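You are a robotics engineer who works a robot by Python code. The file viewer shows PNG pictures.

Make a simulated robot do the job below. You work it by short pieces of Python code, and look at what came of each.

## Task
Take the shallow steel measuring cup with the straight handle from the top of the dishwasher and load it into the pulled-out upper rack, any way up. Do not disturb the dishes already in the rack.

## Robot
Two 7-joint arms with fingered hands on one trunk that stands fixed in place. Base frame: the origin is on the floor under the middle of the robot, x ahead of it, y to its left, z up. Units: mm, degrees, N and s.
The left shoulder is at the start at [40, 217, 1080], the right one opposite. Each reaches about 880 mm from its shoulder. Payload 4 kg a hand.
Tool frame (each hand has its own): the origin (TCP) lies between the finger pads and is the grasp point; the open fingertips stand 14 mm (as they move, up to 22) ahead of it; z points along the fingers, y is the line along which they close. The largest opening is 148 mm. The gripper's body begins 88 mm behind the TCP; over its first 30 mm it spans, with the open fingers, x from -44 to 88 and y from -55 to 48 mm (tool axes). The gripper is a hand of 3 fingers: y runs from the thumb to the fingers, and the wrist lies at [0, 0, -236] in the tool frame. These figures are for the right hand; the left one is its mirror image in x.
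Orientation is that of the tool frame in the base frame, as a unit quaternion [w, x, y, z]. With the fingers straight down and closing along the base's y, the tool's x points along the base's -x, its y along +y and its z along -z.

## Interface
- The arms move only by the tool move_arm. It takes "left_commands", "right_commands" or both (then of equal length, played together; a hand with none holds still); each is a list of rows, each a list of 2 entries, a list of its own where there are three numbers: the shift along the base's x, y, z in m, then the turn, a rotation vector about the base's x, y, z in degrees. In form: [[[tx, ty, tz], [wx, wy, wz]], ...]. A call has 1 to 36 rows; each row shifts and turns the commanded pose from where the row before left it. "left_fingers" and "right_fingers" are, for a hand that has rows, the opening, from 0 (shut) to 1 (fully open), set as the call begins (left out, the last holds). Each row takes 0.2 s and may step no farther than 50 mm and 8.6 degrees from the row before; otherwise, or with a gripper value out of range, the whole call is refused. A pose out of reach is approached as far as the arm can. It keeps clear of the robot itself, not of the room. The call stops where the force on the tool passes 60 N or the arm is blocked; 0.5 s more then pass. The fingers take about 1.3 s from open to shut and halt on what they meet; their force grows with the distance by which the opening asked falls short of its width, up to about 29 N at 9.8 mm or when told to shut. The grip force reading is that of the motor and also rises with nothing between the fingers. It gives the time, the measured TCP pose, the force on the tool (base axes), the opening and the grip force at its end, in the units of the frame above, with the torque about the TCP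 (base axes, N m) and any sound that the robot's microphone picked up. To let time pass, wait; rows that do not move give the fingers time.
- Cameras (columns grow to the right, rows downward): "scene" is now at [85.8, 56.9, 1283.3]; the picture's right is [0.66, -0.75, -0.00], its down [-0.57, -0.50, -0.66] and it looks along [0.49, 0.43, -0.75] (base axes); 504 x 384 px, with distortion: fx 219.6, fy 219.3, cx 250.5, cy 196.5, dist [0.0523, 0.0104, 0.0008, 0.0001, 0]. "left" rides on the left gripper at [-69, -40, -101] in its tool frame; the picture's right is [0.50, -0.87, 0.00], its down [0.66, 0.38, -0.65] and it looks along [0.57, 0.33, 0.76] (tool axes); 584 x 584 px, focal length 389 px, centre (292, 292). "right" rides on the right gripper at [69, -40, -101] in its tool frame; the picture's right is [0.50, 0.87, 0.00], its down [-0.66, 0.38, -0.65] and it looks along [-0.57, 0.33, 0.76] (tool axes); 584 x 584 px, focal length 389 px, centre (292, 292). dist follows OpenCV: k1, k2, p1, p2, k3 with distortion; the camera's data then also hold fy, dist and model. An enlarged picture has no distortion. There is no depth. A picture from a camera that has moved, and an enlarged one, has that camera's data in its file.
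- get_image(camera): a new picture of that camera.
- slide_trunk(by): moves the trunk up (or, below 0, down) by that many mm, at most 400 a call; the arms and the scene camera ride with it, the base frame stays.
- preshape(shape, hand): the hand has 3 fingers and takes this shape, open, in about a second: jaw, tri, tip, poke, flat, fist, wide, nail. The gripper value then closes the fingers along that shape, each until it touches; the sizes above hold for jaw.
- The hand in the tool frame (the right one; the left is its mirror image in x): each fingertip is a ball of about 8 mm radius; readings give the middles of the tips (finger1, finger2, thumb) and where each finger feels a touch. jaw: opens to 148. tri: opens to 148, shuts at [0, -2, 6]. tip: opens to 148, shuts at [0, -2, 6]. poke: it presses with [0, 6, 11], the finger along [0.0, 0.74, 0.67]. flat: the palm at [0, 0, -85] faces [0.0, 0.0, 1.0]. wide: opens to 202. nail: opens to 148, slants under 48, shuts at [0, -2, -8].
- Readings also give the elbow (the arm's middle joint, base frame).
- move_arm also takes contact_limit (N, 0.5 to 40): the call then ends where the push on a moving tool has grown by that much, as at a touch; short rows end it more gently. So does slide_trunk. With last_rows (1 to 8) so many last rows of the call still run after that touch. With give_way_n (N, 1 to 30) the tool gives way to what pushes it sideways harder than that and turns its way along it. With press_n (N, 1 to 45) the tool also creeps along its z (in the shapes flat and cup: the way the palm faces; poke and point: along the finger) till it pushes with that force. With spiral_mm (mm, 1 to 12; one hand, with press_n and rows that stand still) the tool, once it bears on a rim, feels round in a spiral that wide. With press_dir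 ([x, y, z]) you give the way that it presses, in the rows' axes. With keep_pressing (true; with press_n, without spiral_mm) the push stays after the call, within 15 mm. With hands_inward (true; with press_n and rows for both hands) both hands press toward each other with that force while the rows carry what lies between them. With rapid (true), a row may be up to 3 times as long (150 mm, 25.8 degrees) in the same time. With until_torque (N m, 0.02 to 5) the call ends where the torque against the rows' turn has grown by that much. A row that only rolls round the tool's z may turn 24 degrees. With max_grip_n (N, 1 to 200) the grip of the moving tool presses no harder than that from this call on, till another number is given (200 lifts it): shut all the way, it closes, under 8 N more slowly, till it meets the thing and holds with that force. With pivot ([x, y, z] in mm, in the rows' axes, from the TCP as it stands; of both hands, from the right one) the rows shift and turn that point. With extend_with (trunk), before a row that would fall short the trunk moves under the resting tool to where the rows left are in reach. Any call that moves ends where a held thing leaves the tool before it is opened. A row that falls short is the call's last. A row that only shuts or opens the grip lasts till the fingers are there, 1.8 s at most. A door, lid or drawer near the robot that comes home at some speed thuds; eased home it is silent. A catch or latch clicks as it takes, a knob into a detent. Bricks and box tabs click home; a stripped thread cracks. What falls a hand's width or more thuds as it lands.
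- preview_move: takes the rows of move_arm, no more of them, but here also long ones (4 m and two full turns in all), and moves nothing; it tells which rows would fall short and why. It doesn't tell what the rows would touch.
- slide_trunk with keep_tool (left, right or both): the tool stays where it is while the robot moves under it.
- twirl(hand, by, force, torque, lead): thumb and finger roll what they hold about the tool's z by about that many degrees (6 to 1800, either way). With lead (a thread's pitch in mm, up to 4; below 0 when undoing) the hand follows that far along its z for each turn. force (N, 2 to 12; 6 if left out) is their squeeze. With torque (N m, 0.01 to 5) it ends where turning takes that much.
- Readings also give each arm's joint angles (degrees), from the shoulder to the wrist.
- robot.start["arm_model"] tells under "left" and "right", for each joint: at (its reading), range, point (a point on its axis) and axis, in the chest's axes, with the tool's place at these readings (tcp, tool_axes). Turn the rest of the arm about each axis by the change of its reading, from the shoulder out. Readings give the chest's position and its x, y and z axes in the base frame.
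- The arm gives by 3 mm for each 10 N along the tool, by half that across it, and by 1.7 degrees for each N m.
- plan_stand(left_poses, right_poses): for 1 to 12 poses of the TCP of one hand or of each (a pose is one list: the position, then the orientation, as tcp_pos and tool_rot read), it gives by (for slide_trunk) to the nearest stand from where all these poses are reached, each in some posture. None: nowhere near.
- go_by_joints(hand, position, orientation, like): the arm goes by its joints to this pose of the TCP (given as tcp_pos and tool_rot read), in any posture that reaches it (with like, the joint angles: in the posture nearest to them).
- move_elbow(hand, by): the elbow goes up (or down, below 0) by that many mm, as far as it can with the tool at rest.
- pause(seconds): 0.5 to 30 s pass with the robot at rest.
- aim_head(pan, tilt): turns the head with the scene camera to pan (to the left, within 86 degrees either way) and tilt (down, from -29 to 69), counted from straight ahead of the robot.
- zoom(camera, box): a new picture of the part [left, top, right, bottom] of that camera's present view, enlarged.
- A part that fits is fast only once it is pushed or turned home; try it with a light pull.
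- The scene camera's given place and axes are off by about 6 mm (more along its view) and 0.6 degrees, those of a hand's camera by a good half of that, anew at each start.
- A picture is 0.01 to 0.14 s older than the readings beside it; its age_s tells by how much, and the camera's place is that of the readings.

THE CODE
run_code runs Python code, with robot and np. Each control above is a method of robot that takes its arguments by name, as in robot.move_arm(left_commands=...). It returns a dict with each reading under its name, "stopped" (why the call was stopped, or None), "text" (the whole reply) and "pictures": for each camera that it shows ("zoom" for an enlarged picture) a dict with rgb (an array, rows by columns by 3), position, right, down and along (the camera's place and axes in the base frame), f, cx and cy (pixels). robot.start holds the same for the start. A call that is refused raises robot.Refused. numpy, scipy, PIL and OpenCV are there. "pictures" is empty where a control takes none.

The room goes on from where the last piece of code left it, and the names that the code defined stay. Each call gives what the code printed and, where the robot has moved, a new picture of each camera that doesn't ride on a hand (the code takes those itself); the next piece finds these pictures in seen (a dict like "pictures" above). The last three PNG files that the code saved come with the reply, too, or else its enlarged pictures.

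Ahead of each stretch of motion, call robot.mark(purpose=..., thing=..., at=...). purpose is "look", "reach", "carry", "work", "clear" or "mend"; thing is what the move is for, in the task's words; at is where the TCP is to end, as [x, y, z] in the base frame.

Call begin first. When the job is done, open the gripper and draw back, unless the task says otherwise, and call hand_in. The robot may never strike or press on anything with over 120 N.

Request:
begin()

```text
The code runs in /workdir/runs/start0.
clock: 0.0
left_tcp_pos: [282.6, 413.1, 1109.1]
left_tool_rot: [-0.001, 0.0, 1.0, -0.001]
left_ft_force: [-0.9, -0.3, 0.6]
left_wrist_torque: [0.02, 0.04, 0.04]
left_finger_gap: 147.7
left_gripper_force: 0.1
left_shape: jaw
left_fingertips: [[-71.6, 40.1, 6.1], [70.4, 40.3, 6.7], [0.5, -81.3, 5.4]]
left_joint angles: [12.9, 127.0, 9.5, 114.0, -85.9, 115.9, -104.0]
left_elbow: [19.0, 507.5, 1308.4]
right_tcp_pos: [446.6, 75.8, 1144.9]
right_tool_rot: [-0.001, -0.001, 1.0, 0.001]
right_ft_force: [0.3, -0.5, -0.7]
right_wrist_torque: [0.0, -0.04, 0.02]
right_finger_gap: 148.0
right_gripper_force: 0.2
right_shape: jaw
right_fingertips: [[70.8, 41.2, 5.9], [-70.0, 41.3, 6.6], [0.0, -81.4, 6.6]]
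right_joint angles: [127.1, -2.8, -90.3, 63.3, -102.7, 130.7, 112.9]
right_elbow: [329.8, -170.5, 1300.6]
trunk travel left (down, up): [-250.0, 256.0]
chest position: [3.4, 3.2, 1080.2]
chest axes: [[1.0, 0.0, -0.0032], [0.0, 1.0, -0.0021], [0.0032, 0.0021, 1.0]]
head pan, tilt: [41.2, 48.7]
at 0 s; pictures: scene
```

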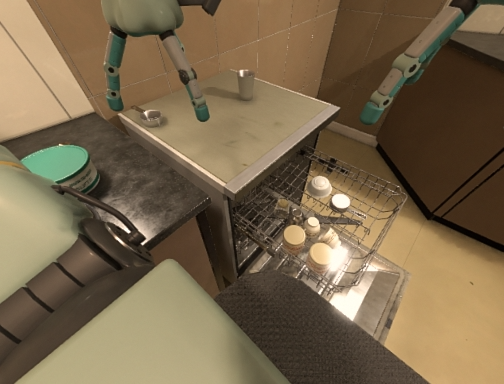

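```python
from PIL import Image
import cv2
print(robot.start.keys())
print(robot.start['pictures'].keys())
s=robot.start['pictures']['scene']
print({k:v for k,v in s.items() if k!='rgb'})
def save(p,name,scale=1):
    im=Image.fromarray(p['rgb'])
    if scale!=1: im=im.resize((int(im.width*scale),int(im.height*scale)),Image.LANCZOS)
    im.save(name)
z1=robot.zoom(camera='scene',box=[110,80,190,150])
print(z1['text'])
z2=robot.zoom(camera='scene',box=[220,130,420,320])
l=robot.get_image(camera='left'); r=robot.get_image(camera='right')
print(l['text'])
save(z1['pictures']['zoom'],'z1.png');save(z2['pictures']['zoom'],'z2.png')
L0=l['pictures']['left'];R0=r['pictures']['right']
Image.fromarray(np.hstack([L0['rgb'],R0['rgb']])).save('lr.png')
```

```text
dict_keys(['stopped', 'text', 'clock', 'left_tcp_pos', 'left_tool_rot', 'left_ft_force', 'left_wrist_torque', 'left_finger_gap', 'left_gripper_force', 'left_shape', 'left_fingertips', 'left_joint angles', 'left_elbow', 'right_tcp_pos', 'right_tool_rot', 'right_ft_force', 'right_wrist_torque', 'right_finger_gap', 'right_gripper_force', 'right_shape', 'right_fingertips', 'right_joint angles', 'right_elbow', 'trunk travel left (down, up)', 'chest position', 'chest axes', 'head pan, tilt', 'pictures', 'arm_model'])
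dict_keys(['scene', 'right', 'left'])
{'position': array([  85.8,   56.9, 1283.3]), 'right': array([ 6.593e-01, -7.519e-01, -5.000e-04]), 'down': array([-0.5672, -0.4969, -0.6568]), 'along': array([ 0.4936,  0.4333, -0.7541]), 'f': 219.6, 'cx': 250.5, 'cy': 196.5, 'fy': 219.3, 'dist': array([0.0523, 0.0104, 0.0008, 0.0001, 0.    ]), 'model': 'radial', 'age_s': 0.117}
5.55 times; it has an f, cx and cy of its own
taken
at 0 s; pictures: z1.png, z2.png, lr.png
```

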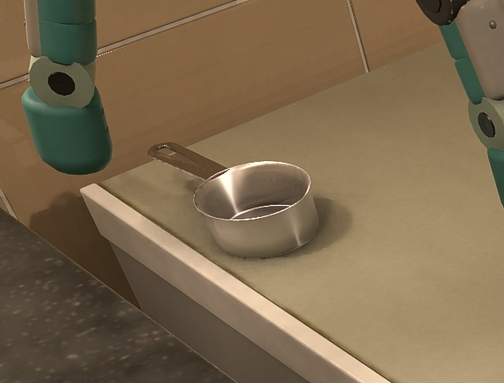

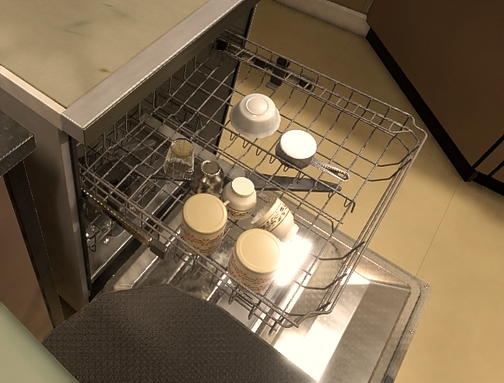

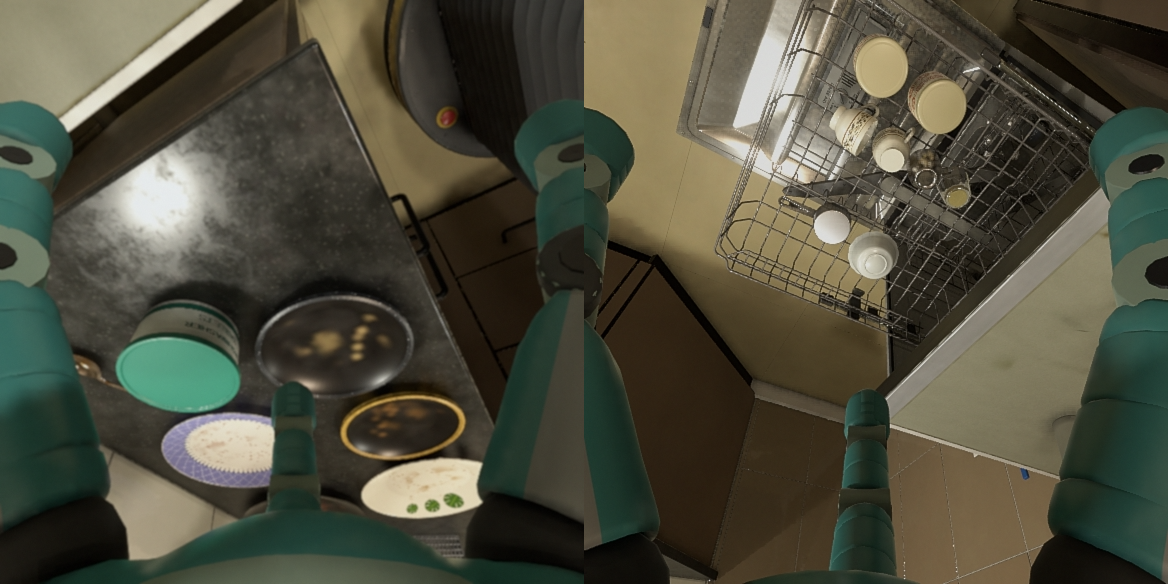

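```python
def ray(p,u,v):
    x=(u-p['cx'])/p['f']; y=(v-p['cy'])/p.get('fy',p['f'])
    if p.get('dist') is not None and np.any(p['dist']):
        K=np.array([[p['f'],0,p['cx']],[0,p['fy'],p['cy']],[0,0,1]])
        x,y=cv2.undistortPoints(np.array([[[u,v]]],float),K,np.array(p['dist'],float))[0,0]
    d=np.array(p['along'])+x*np.array(p['right'])+y*np.array(p['down'])
    return np.array(p['position'],float),d/np.linalg.norm(d)
def onz(p,u,v,z):
    o,d=ray(p,u,v); return o+d*(z-o[2])/d[2]
def tri(*obs):
    A=np.zeros((3,3));b=np.zeros(3);rs=[]
    for p,u,v in obs:
        o,d=ray(p,u,v);M=np.eye(3)-np.outer(d,d);A+=M;b+=M@o;rs.append((o,M))
    X=np.linalg.solve(A,b)
    return X.round(1),[round(float(np.linalg.norm(M@(X-o))),1) for o,M in rs]
def proj(p,X):
    X=np.atleast_2d(np.array(X,float))-p['position']
    x=X@p['right']/(X@p['along']);y=X@p['down']/(X@p['along'])
    if p.get('dist') is not None and np.any(p['dist']):
        k1,k2,p1,p2,k3=p['dist'];r2=x*x+y*y;f=1+k1*r2+k2*r2*r2+k3*r2**3
        x,y=x*f+2*p1*x*y+p2*(r2+2*x*x),y*f+p1*(r2+2*y*y)+2*p2*x*y
    return np.stack([p['cx']+p['f']*x,p['cy']+p.get('fy',p['f'])*y],1)
Z1=z1['pictures']['zoom'];Z2=z2['pictures']['zoom']
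for n,p in (('L0',L0),('R0',R0),('Z1',Z1),('Z2',Z2)): print(n,p['rgb'].shape,{k:v for k,v in p.items() if k!='rgb'})
z3=robot.zoom(camera='right',box=[110,0,510,380]);Z3=z3['pictures']['zoom']
print(Z3['rgb'].shape)
save(Z3,'z3.png',2);save(Z2,'z2.png',2);save(s,'s.png',2.5)
```

```text
L0 (584, 584, 3) {'position': array([ 351.5,  373.9, 1210.2]), 'right': array([-0.5003, -0.8659,  0.0013]), 'down': array([-0.6541,  0.3789,  0.6548]), 'along': array([-0.5674,  0.3267, -0.7558]), 'f': 389.1, 'cx': 292.0, 'cy': 292.0, 'age_s': 0.118}
R0 (584, 584, 3) {'position': array([ 378.4,   36.9, 1246.5]), 'right': array([-4.992e-01,  8.664e-01, -4.000e-04]), 'down': array([0.6565, 0.3786, 0.6524]), 'along': array([ 0.5654,  0.3255, -0.7579]), 'f': 389.1, 'cx': 292.0, 'cy': 292.0, 'age_s': 0.104}
Z1 (383, 504, 3) {'position': array([  85.8,   56.9, 1283.3]), 'right': array([ 6.593e-01, -7.519e-01, -5.000e-04]), 'down': array([-0.5672, -0.4969, -0.6568]), 'along': array([ 0.4936,  0.4333, -0.7541]), 'f': 1217.8, 'cx': 796.9, 'cy': 635.2, 'age_s': 0.117}
Z2 (383, 504, 3) {'position': array([  85.8,   56.9, 1283.3]), 'right': array([ 6.593e-01, -7.519e-01, -5.000e-04]), 'down': array([-0.5672, -0.4969, -0.6568]), 'along': array([ 0.4936,  0.4333, -0.7541]), 'f': 448.2, 'cx': 115.7, 'cy': 135.1, 'age_s': 0.117}
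(584, 584, 3)
at 0 s; pictures: z3.png, z2.png, s.png
```

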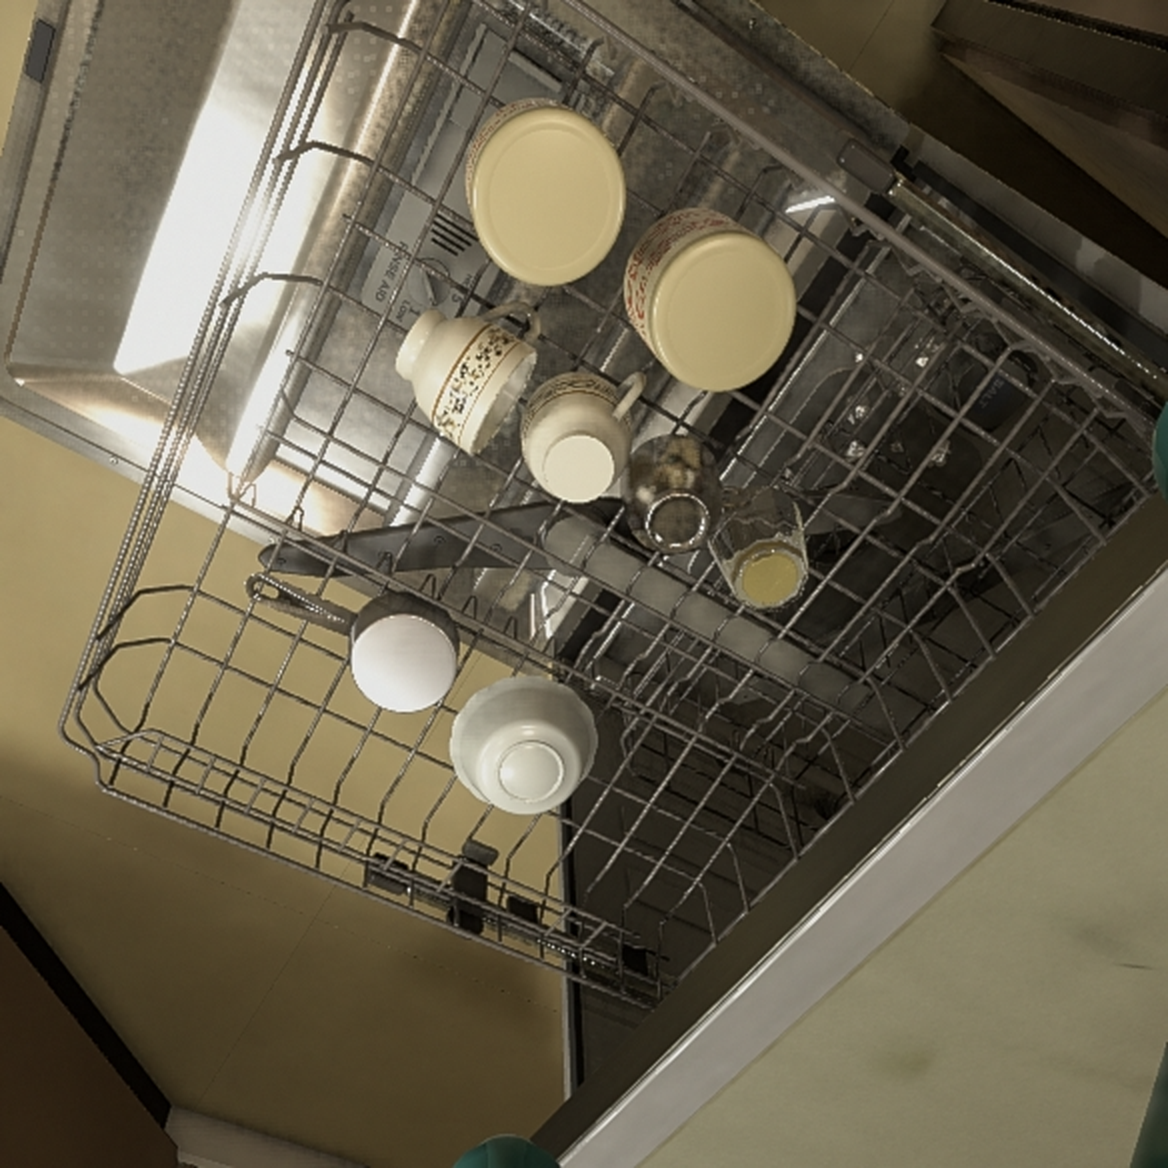

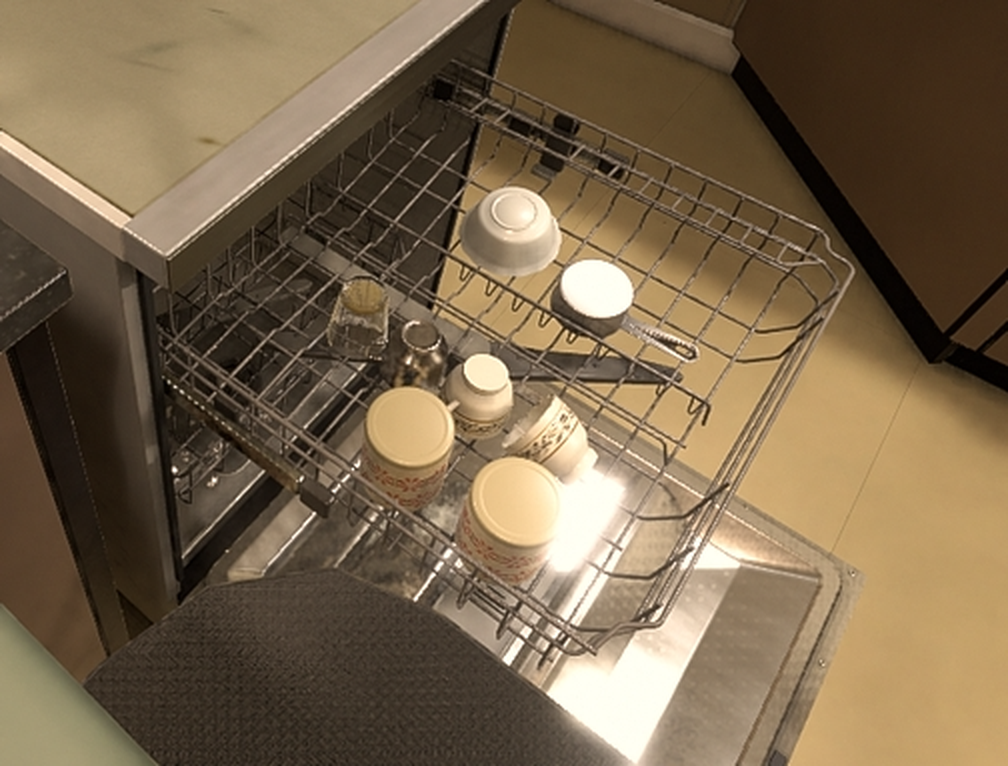

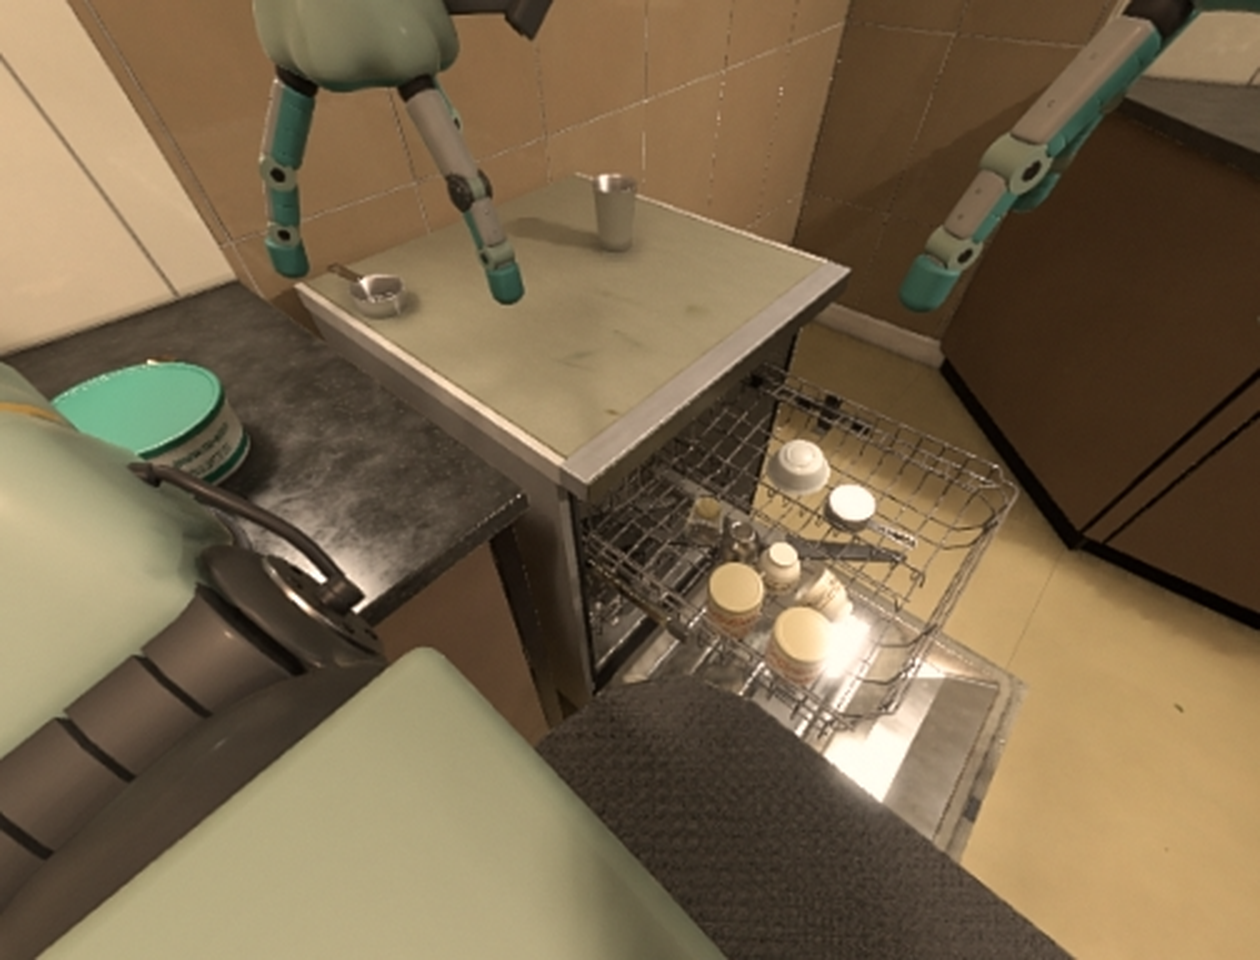

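```python
F={'bowl':((515,208),(531,771)),'mcup':((597,288),(403,663)),'teacup':((485,372),(578,467)),'jar1':((409,425),(721,311)),'jar2':((516,500),(549,196)),'glass':((363,296),(768,574)),'corner':((853,268),(62,735)),'corner2':((826,232),(103,790)),'handle':((695,353),(250,583)),'black':((442,89),(637,958)),'spray':((683,375),(262,555))}
for k,(a,b) in F.items(): print(k,tri((Z2,a[0]/2,a[1]/2),(Z3,b[0]/2,b[1]/2)))
za=robot.zoom(camera='scene',box=[200,50,350,200]);ZA=za['pictures']['zoom']
zb=robot.zoom(camera='right',box=[280,170,584,500]);ZB=zb['pictures']['zoom']
zc=robot.zoom(camera='left',box=[0,0,330,250]);ZC=zc['pictures']['zoom']
save(ZA,'za.png',2);save(ZB,'zb.png',2);save(ZC,'zc.png',1.5)
```

```text
bowl (array([787.8, 273.4, 611.7]), [1.3, 1.3])
mcup (array([769.7, 162.8, 584.6]), [0.4, 0.4])
teacup (array([589.7, 190.3, 604.6]), [1.0, 1.0])
jar1 (array([474.2, 202.1, 642.4]), [1.4, 1.4])
jar2 (array([473.6, 102.3, 641.2]), [1.3, 1.3])
glass (array([588.3, 326.2, 606. ]), [1.0, 1.0])
corner (array([887.4, -15.6, 649.6]), [0.7, 0.7])
corner2 (array([915.1,  19.4, 652.7]), [1.0, 1.0])
handle (array([779.5,  54.2, 560.2]), [1.4, 1.4])
black (array([904.5, 438.5, 615.2]), [2.0, 2.0])
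spray (array([772.1,  53.3, 532.1]), [0.3, 0.3])
at 0 s; pictures: za.png, zb.png, zc.png
```

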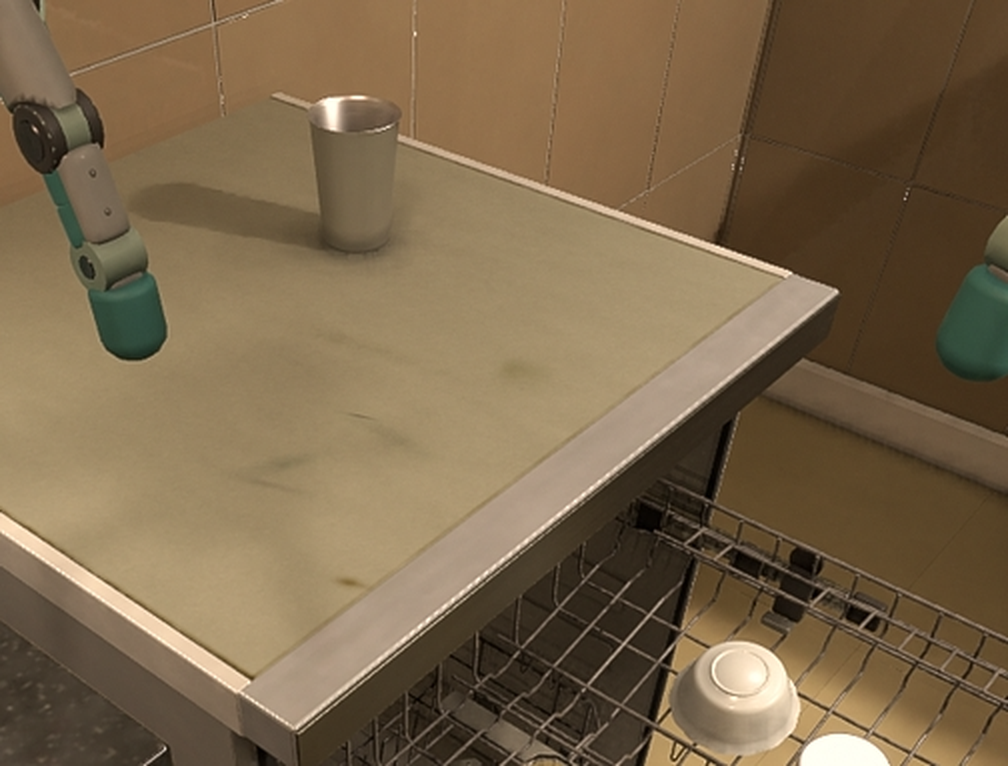

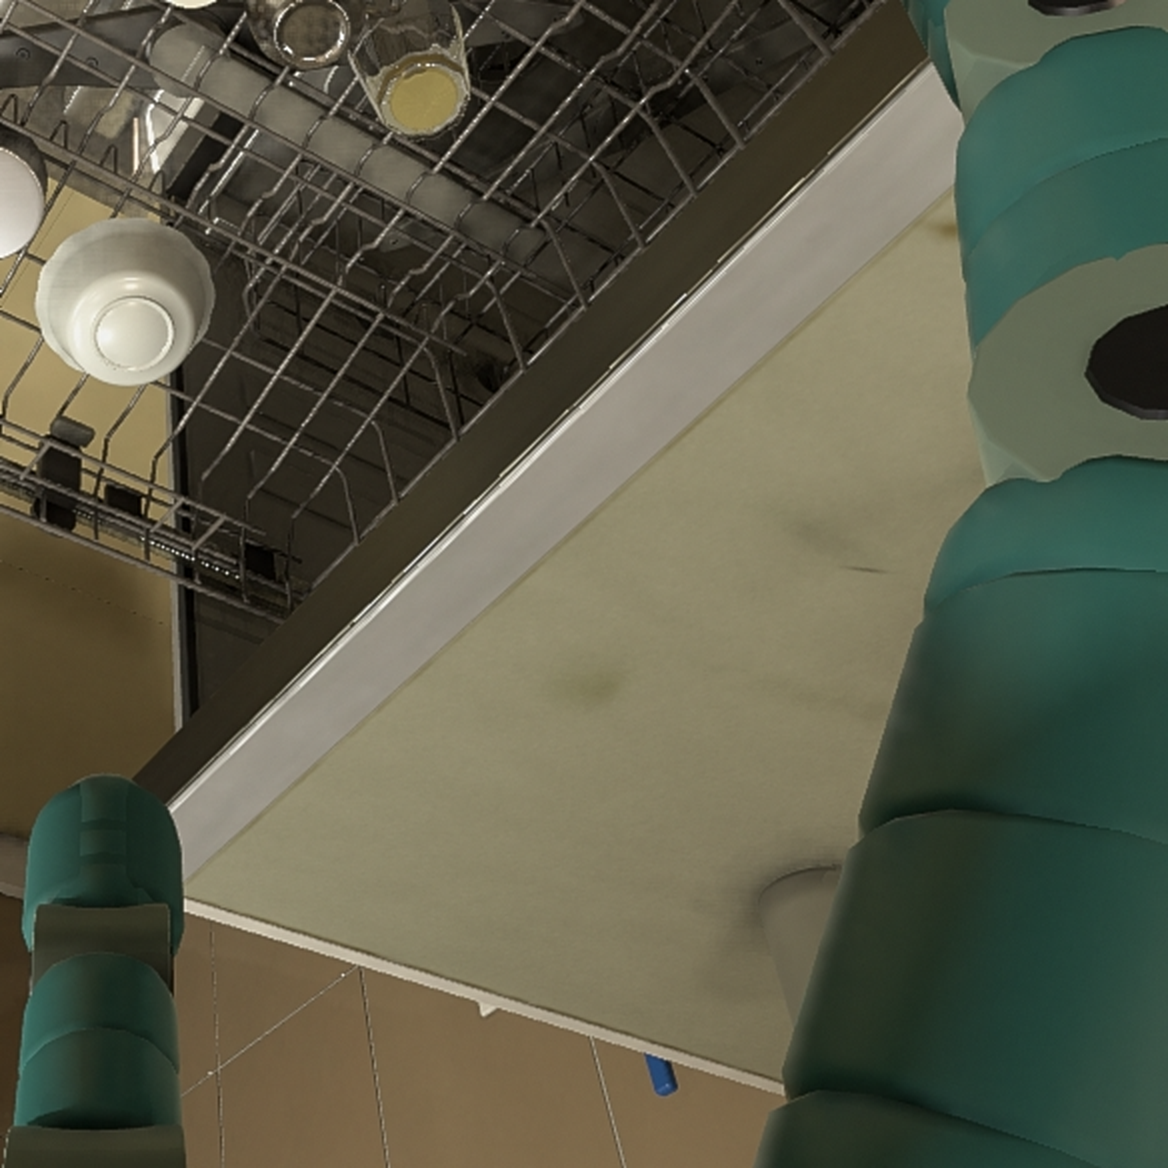

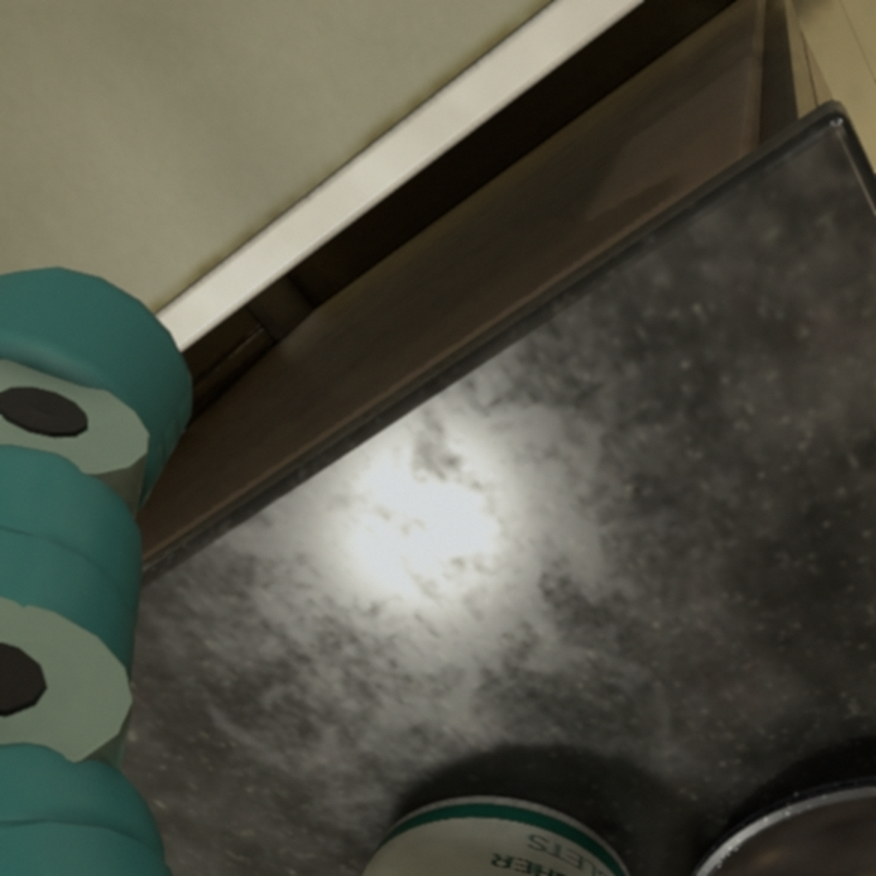

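```python
for k,(a,b) in {'stain':((517,371),(598,686)),'scratch':((359,416),(862,569)),'st2':((349,582),(950,228))}.items(): print(k,tri((ZA,a[0]/2,a[1]/2),(ZB,b[0]/2,b[1]/2)))
z1=robot.zoom(camera='scene',box=[122,95,172,135]);Z1=z1['pictures']['zoom'];save(Z1,'z1.png',2)
print(Z1['rgb'].shape)
```

```text
stain (array([704.9, 469.3, 844.7]), [0.3, 0.3])
scratch (array([595. , 521.5, 838.2]), [0.7, 0.7])
st2 (array([460.5, 408.8, 840.6]), [0.2, 0.2])
(383, 504, 3)
at 0 s; pictures: z1.png
```

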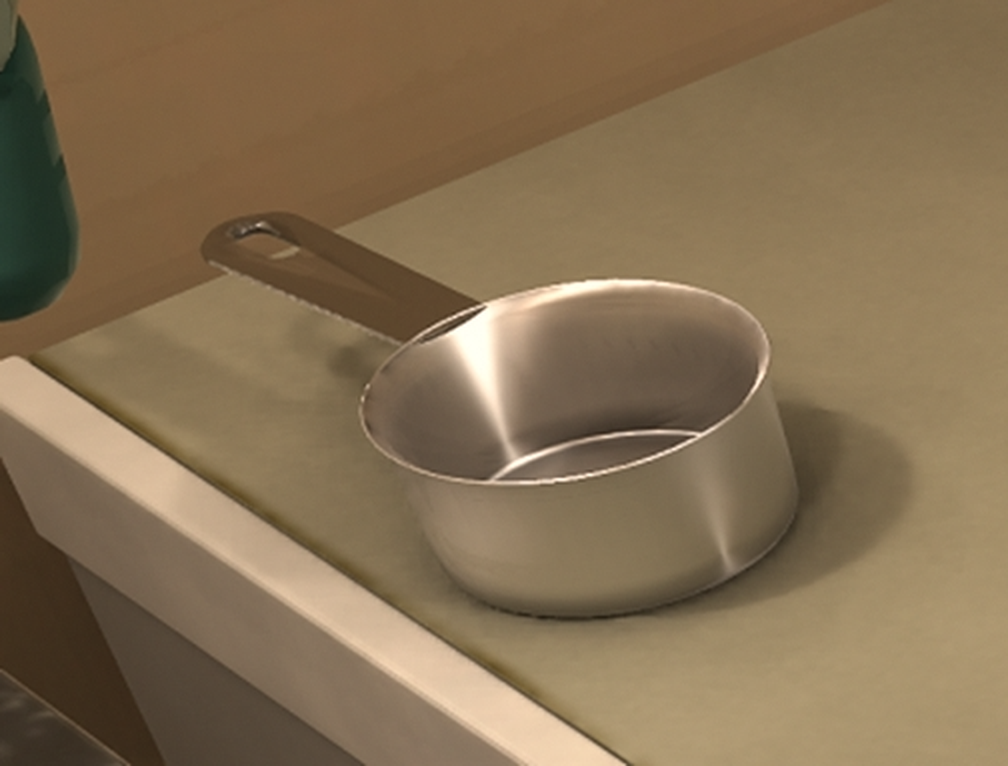

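```python
from scipy.optimize import least_squares
def circ(P):
    P=np.array(P)[:,:2]
    f=lambda q:np.linalg.norm(P-q[:2],axis=1)-q[2]
    r=least_squares(f,[*P.mean(0),35]);return r.x.round(1),np.abs(r.fun).max().round(2)
rim=[(361,410),(372,378),(420,335),(490,303),(560,284),(620,279),(690,288),(745,312),(770,352),(755,392),(700,435),(620,468),(530,483),(450,478),(390,453)]
base=[(470,594),(520,613),(580,617),(650,607),(720,583),(770,549),(795,515)]
for z in (871,876,881,886): print(z,circ([onz(Z1,u/2,v/2,z) for u,v in rim]))
print('base',circ([onz(Z1,u/2,v/2,843) for u,v in base]))
for z in (878,888):
  print('handle',[onz(Z1,u/2,v/2,z).round(0) for u,v in [(228,226),(205,255),(290,213),(400,340),(483,302)]])
print('rail',[onz(Z1,u/2,v/2,843).round(0) for u,v in [(25,357),(630,765),(0,360),(890,0)]])
print('top',[onz(ZA,u/2,v/2,843).round(0) for u,v in [(297,730),(838,291),(275,96),(355,235)]])
print('counter',[onz(s,u/2.5,v/2.5,843).round(0) for u,v in [(523,490),(238,282)]])
```

```text
871 (array([412.1, 820.4,  37.1]), np.float64(0.63))
876 (array([408.2, 811.2,  36.7]), np.float64(0.62))
881 (array([404.2, 801.9,  36.2]), np.float64(0.61))
886 (array([400.3, 792.7,  35.8]), np.float64(0.61))
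base (array([410.7, 817. ,  33.2]), np.float64(0.17))
handle [array([395., 908., 878.]), array([386., 901., 878.]), array([406., 904., 878.]), array([394., 844., 878.]), array([412., 845., 878.])]
handle [array([388., 887., 888.]), array([379., 880., 888.]), array([398., 883., 888.]), array([386., 824., 888.]), array([404., 825., 888.])]
rail [array([366., 963., 843.]), array([366., 744., 843.]), array([362., 966., 843.]), array([577., 965., 843.])]
top [array([355., 349., 843.]), array([965., 352., 843.]), array([961., 964., 843.]), array([788., 699., 843.])]
counter [array([303., 394., 843.]), array([ 303., 1031.,  843.])]
at 0 s; pictures: none, as the robot has not moved
```

```python
def ortho(p,z,x0,x1,y0,y1,sc=2,grid=50):
    # picture: up = +x, left = +y
    xs=np.arange(x1,x0,-1/sc); ys=np.arange(y1,y0,-1/sc)
    X,Y=np.meshgrid(xs,ys,indexing='ij')
    uv=proj(p,np.stack([X.ravel(),Y.ravel(),np.full(X.size,z)],1)).astype(np.float32)
    im=cv2.remap(p['rgb'],uv[:,0].reshape(X.shape),uv[:,1].reshape(X.shape),cv2.INTER_CUBIC)
    im=np.ascontiguousarray(im)
    if grid:
        for x in range(int(np.ceil(x0/grid)*grid),x1,grid):
            r=int((x1-x)*sc);cv2.line(im,(0,r),(12,r),(255,0,0),1);cv2.putText(im,str(x),(14,r+4),0,.45,(255,60,60),1)
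            for y in range(int(np.ceil(y0/grid)*grid),y1,grid): cv2.circle(im,(int((y1-y)*sc),r),2,(255,0,0),-1)
        for y in range(int(np.ceil(y0/grid)*grid),y1,grid):
            c=int((y1-y)*sc);cv2.line(im,(c,0),(c,12),(255,0,0),1);cv2.putText(im,str(y),(c-12,26),0,.45,(255,60,60),1)
    return im
a=ortho(Z3,550,370,950,-50,500);b=ortho(Z2,550,370,950,-50,500)
Image.fromarray(a).save('oa.png');Image.fromarray(b).save('ob.png')
print(robot.start['arm_model']['left'])
```

```text
{'at': [12.89, 127.04, 9.45, 114.02, -85.86, 115.88, -103.99], 'range': [[-66.0, 170.0], [-23.0, 147.0], [-147.0, 147.0], [2.0, 144.0], [-164.0, 164.0], [-164.0, 164.0], [-172.0, 172.0]], 'point': [[36.6, 144.1, 1.2], [36.6, 214.3, 1.4], [21.6, 301.6, 65.9], [14.8, 502.3, 226.8], [103.0, 486.1, 254.5], [274.1, 407.6, 269.7], [274.4, 407.8, 214.7]], 'axis': [[0.0, -1.0, -0.0021], [0.9741, -0.0005, 0.2263], [0.1363, -0.797, -0.5884], [0.3381, 0.5957, -0.7286], [-0.906, 0.4155, -0.0807], [-0.2121, 0.8387, 0.5015], [-0.0053, -0.003, 1.0]], 'slides': [False, False, False, False, False, False, False], 'tcp': [275.3, 408.3, 34.0], 'tool_axes': [[-1.0, -0.0001, -0.0053], [-0.0001, 1.0, 0.003], [0.0053, 0.003, -1.0]]}
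at 0 s; pictures: oa.png, ob.png
```

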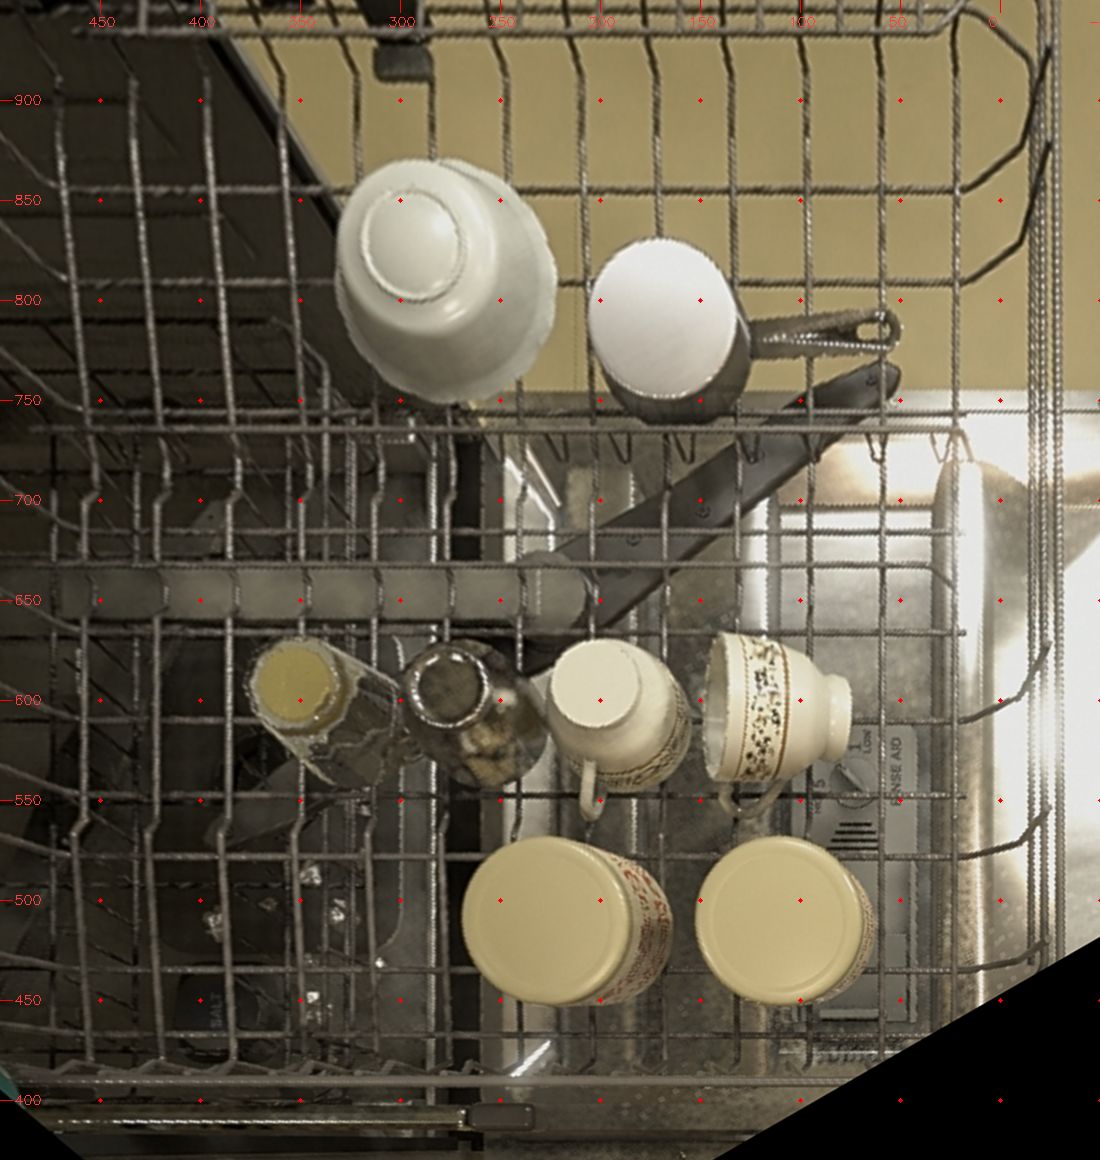

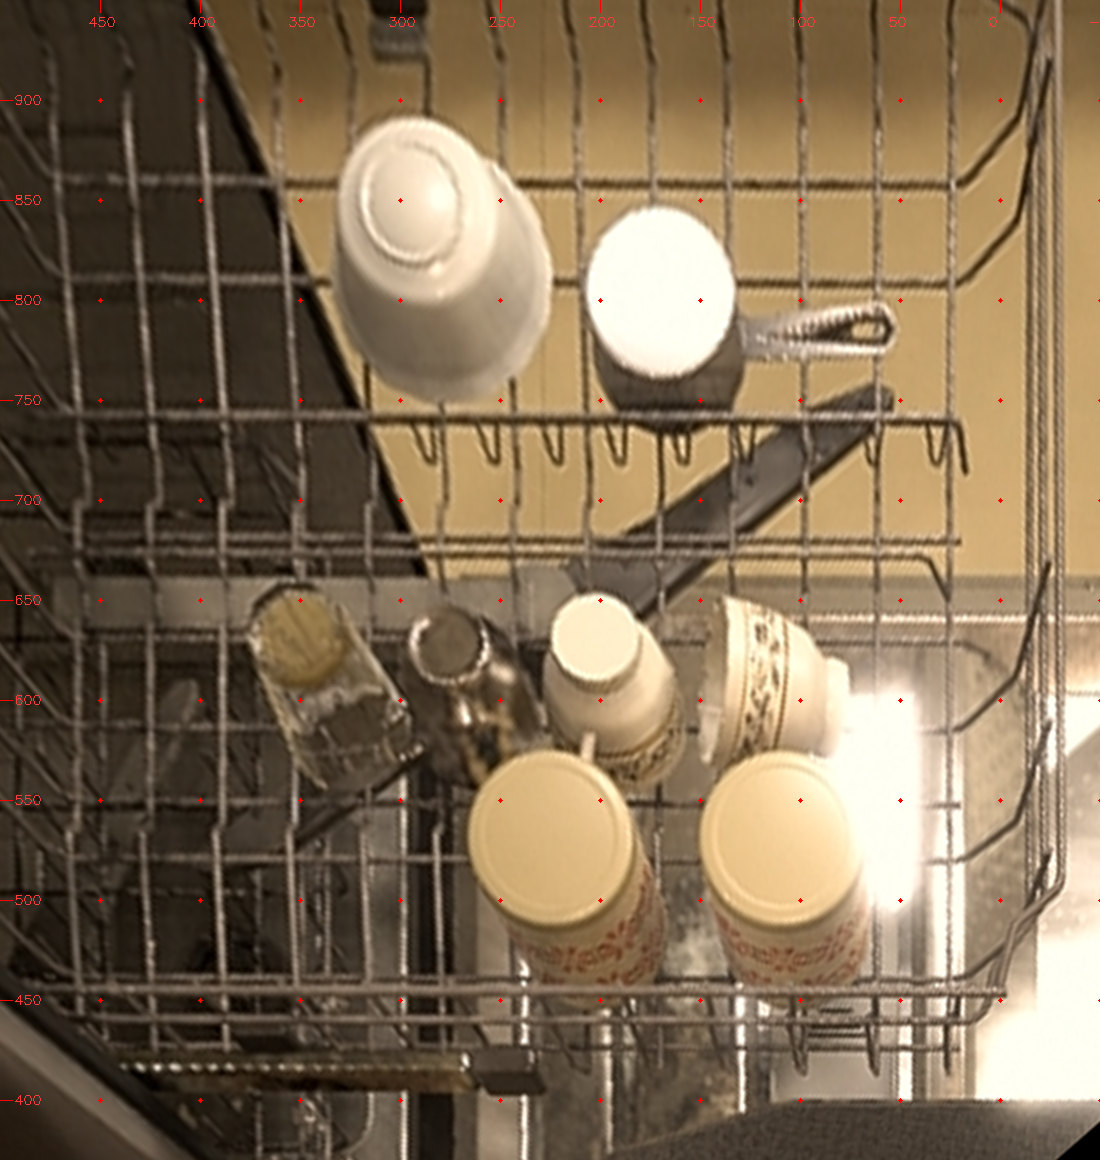

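```python
from scipy.spatial.transform import Rotation as Rot
def q2R(q): return Rot.from_quat([q[1],q[2],q[3],q[0]])
def R2q(R):
    x,y,z,w=R.as_quat();return [float(w),float(x),float(y),float(z)]
def toolR(yaw,tilt,tdir):
    # yaw: angle of tool y in the base (deg from +x); tilt: fingers lean toward direction tdir (deg)
    y=np.array([np.cos(np.radians(yaw)),np.sin(np.radians(yaw)),0]);z=np.array([0,0,-1.]);x=np.cross(y,z)
    R=Rot.from_matrix(np.stack([x,y,z],1))
    d=np.array([np.cos(np.radians(tdir)),np.sin(np.radians(tdir)),0])
    return Rot.from_rotvec(np.cross(z,d)*np.radians(tilt))*R
st=robot.start
p0=np.array(st['left_tcp_pos']);R0t=q2R(st['left_tool_rot'])
def row(pa,Ra,pb,Rb): return [((np.array(pb)-pa)/1000).tolist(),np.degrees((Rb*Ra.inv()).as_rotvec()).tolist()]
for yaw,tl,P in ((60,10,[392,785,858]),(60,15,[392,785,858]),(240,10,[392,785,858]),(60,20,[411,817,858])):
    r=robot.preview_move(left_commands=[row(p0,R0t,P,toolR(yaw,tl,58))])
    print(yaw,tl,r['text'],[k for k in r])
zz=robot.zoom(camera='right',box=[320,50,520,250]);ZR=zz['pictures']['zoom'];save(ZR,'zr.png',2)
zz=robot.zoom(camera='scene',box=[225,185,315,265]);ZS=zz['pictures']['zoom'];save(ZS,'zs.png',2.4)
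```

```text
60 10 left hand would fall short: row 1 (row 1: joint 7 at its end (1 is at the shoulder); short by 26.0 mm and 2.0 degrees; another posture of the arm reaches the last pose; with extend_with the robot looks for a place from which the rows are in reach)
left fingertips at the last pose, as now bent (base frame): [[473.0, 784.0, 861.0], [350.0, 855.0, 860.0], [351.0, 715.0, 839.0]] ['stopped', 'text', 'left hand would fall short', 'left fingertips at the last pose, as now bent (base frame)', 'pictures']
60 15 every row is in reach
left fingertips at the last pose, as now bent (base frame): [[473.0, 784.0, 865.0], [350.0, 855.0, 864.0], [352.0, 717.0, 832.0]] ['stopped', 'text', 'every row is in reach', 'left fingertips at the last pose, as now bent (base frame)', 'pictures']
240 10 every row is in reach
left fingertips at the last pose, as now bent (base frame): [[309.0, 785.0, 846.0], [432.0, 714.0, 847.0], [431.0, 855.0, 868.0]] ['stopped', 'text', 'every row is in reach', 'left fingertips at the last pose, as now bent (base frame)', 'pictures']
60 20 every row is in reach
left fingertips at the last pose, as now bent (base frame): [[491.0, 815.0, 869.0], [368.0, 887.0, 867.0], [372.0, 751.0, 826.0]] ['stopped', 'text', 'every row is in reach', 'left fingertips at the last pose, as now bent (base frame)', 'pictures']
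at 0 s; pictures: scene, zr.png, zs.png
```

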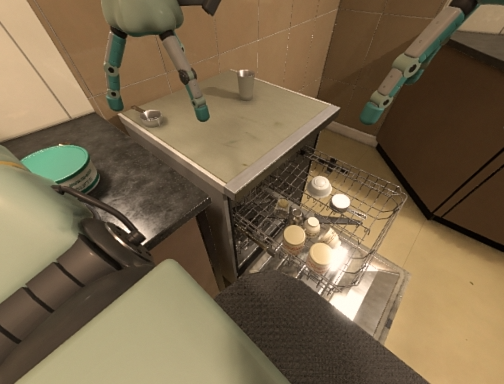

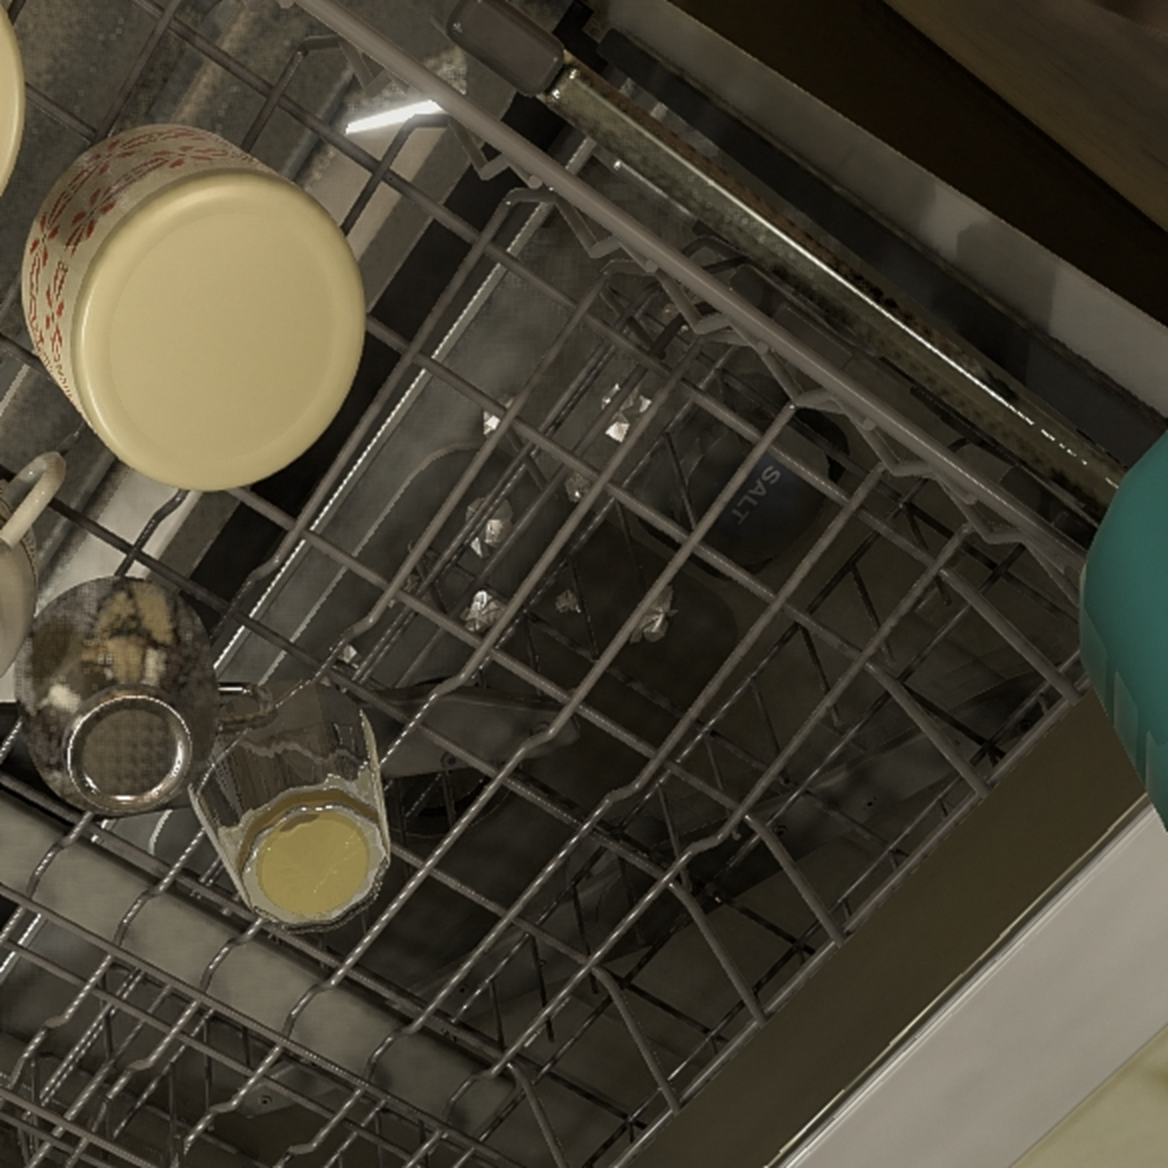

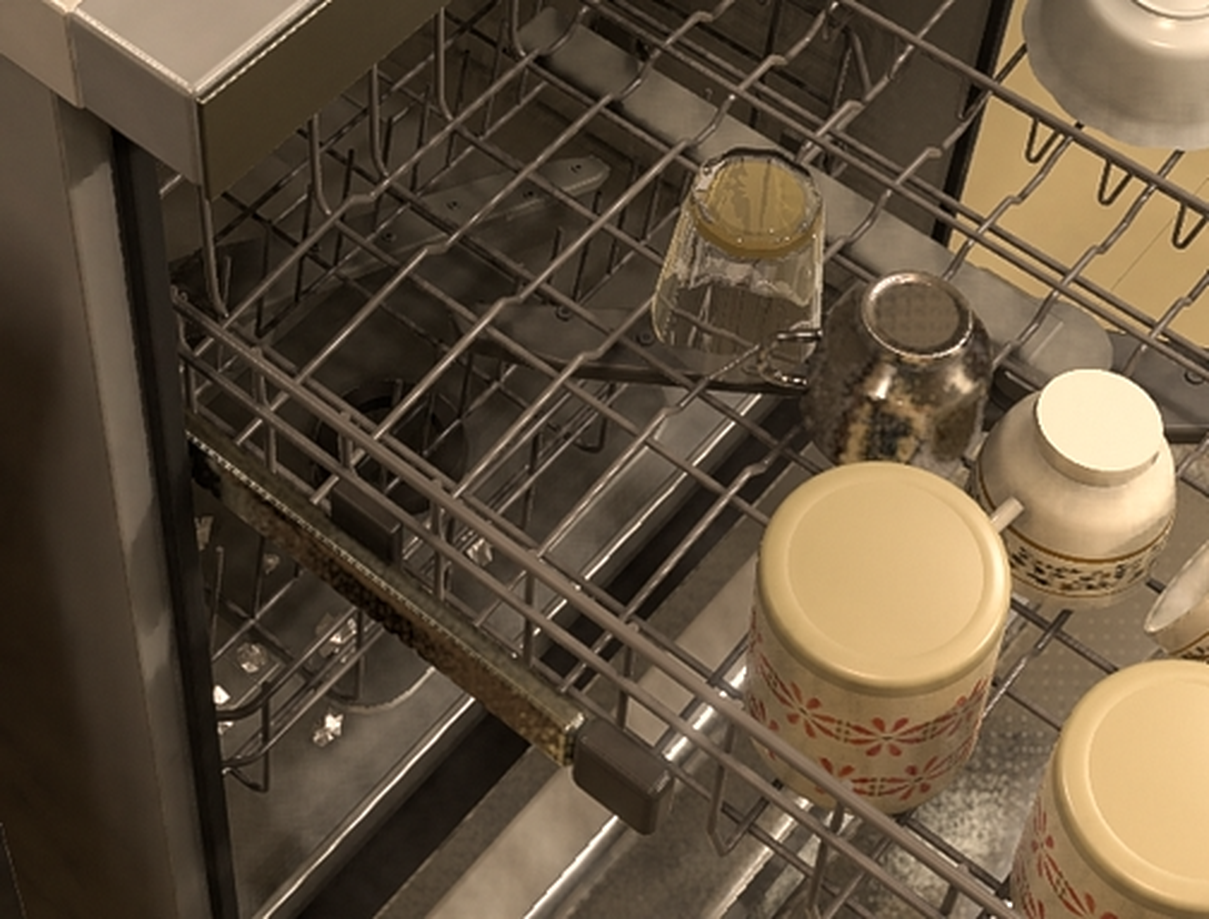

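```python
for a,b in [((272,570),(750,470)),((372,625),(668,410)),((463,682),(587,355)),((553,735),(505,299)),((299,529),(722,500)),((394,592),(640,440)),((486,648),(557,383)),((574,703),(472,327)),((219,330),(883,570)),((312,868),(757,200)),((130,750),(917,316))]:
    print(tri((ZR,a[0]/2,a[1]/2),(ZS,b[0]/2.4,b[1]/2.4)))
for z in (535,540,545): print(z,[onz(ZR,u/2,v/2,z).round(0)[:2] for u,v in [(413,355),(508,424),(603,483),(692,545),(510,203),(795,405)]])
print('jar edge',onz(ZR,364/2,335/2,635),onz(ZR,355/2,385/2,635),onz(ZR,335/2,420/2,635))
print('rim',[onz(ZR,u/2,v/2,645).round(0) for u,v in [(320,10),(1080,570)]],[onz(ZS,u/2.4,v/2.4,645).round(0) for u,v in [(185,310),(1000,905)]])
print('top corner',onz(ZS,198/2.4,98/2.4,843), 'lower', proj(ZS,[[355,349,z] for z in (843,820,810,800)])*2.4)

AM=robot.start['arm_model']['left']
def fk(q):
    R=Rot.identity();t=np.zeros(3);pts=[]
    for i in range(7):
        p=np.array(AM['point'][i]);ax=np.array(AM['axis'][i]);ax=ax/np.linalg.norm(ax)
        pts.append(R.apply(p)+t)
        Ri=Rot.from_rotvec(ax*np.radians(q[i]-AM['at'][i]))
        t=R.apply(p-Ri.apply(p))+t;R=R*Ri
    return R.apply(AM['tcp'])+t,R*Rot.from_matrix(np.array(AM['tool_axes']).T),np.array(pts)
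chest=np.array(st['chest position']);CR=Rot.from_matrix(np.array(st['chest axes']).T)
def fkb(q,dz=0):
    p,R,pts=fk(q);c=chest+[0,0,dz]
    return CR.apply(p)+c,CR*R,CR.apply(pts)+c
p,R,pts=fkb(st['left_joint angles']);print(p,R2q(R),pts.round(0))
```

```text
(array([537.1, 283.1, 544.6]), [0.2, 0.2])
(array([533.3, 316.9, 553.3]), [0.5, 0.5])
(array([533.3, 353. , 553.4]), [0.7, 0.7])
(array([532.4, 389.5, 554.6]), [0.1, 0.1])
(array([524.1, 284.8, 538.8]), [0.1, 0.1])
(array([524.4, 321.3, 540.6]), [0.6, 0.6])
(array([523.8, 358. , 541.3]), [0.4, 0.4])
(array([524.6, 397.4, 537.7]), [0.6, 0.6])
(array([473.5, 202.1, 643.6]), [1.1, 1.1])
(array([590.1, 326.9, 608.4]), [0.2, 0.2])
(array([588.4, 259. , 602.7]), [0.1, 0.1])
535 [array([468., 284.]), array([469., 321.]), array([467., 358.]), array([468., 395.]), array([422., 282.]), array([422., 392.])]
540 [array([467., 282.]), array([468., 319.]), array([467., 356.]), array([467., 393.]), array([422., 280.]), array([421., 390.])]
545 [array([466., 281.]), array([467., 317.]), array([466., 354.]), array([467., 390.]), array([421., 278.]), array([421., 387.])]
jar edge [457.47346538 235.68209795 635.        ] [468.08573408 241.23587172 635.        ] [477.45250666 242.15310156 635.        ]
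rim [array([406., 180., 645.]), array([408., 433., 645.])] [array([407., 421., 645.]), array([408., 122., 645.])]
top corner [353.91070081 349.13734079 843.        ] lower [[201.69181922  95.71980756]
 [206.85126412 159.5816408 ]
 [209.00393113 186.22661224]
 [211.10456017 212.22747552]]
[ 278.97163421  411.60329515 1112.62530935] [0.001587669302712868, 0.00012801384988208938, 0.9999986556780851, 0.00038930792699357373] [[  40.  147. 1081.]
 [  40.  218. 1081.]
 [  25.  305. 1145.]
 [  19.  506. 1306.]
 [ 107.  490. 1333.]
 [ 278.  411. 1348.]
 [ 278.  412. 1293.]]
at 0 s; pictures: none, as the robot has not moved
```

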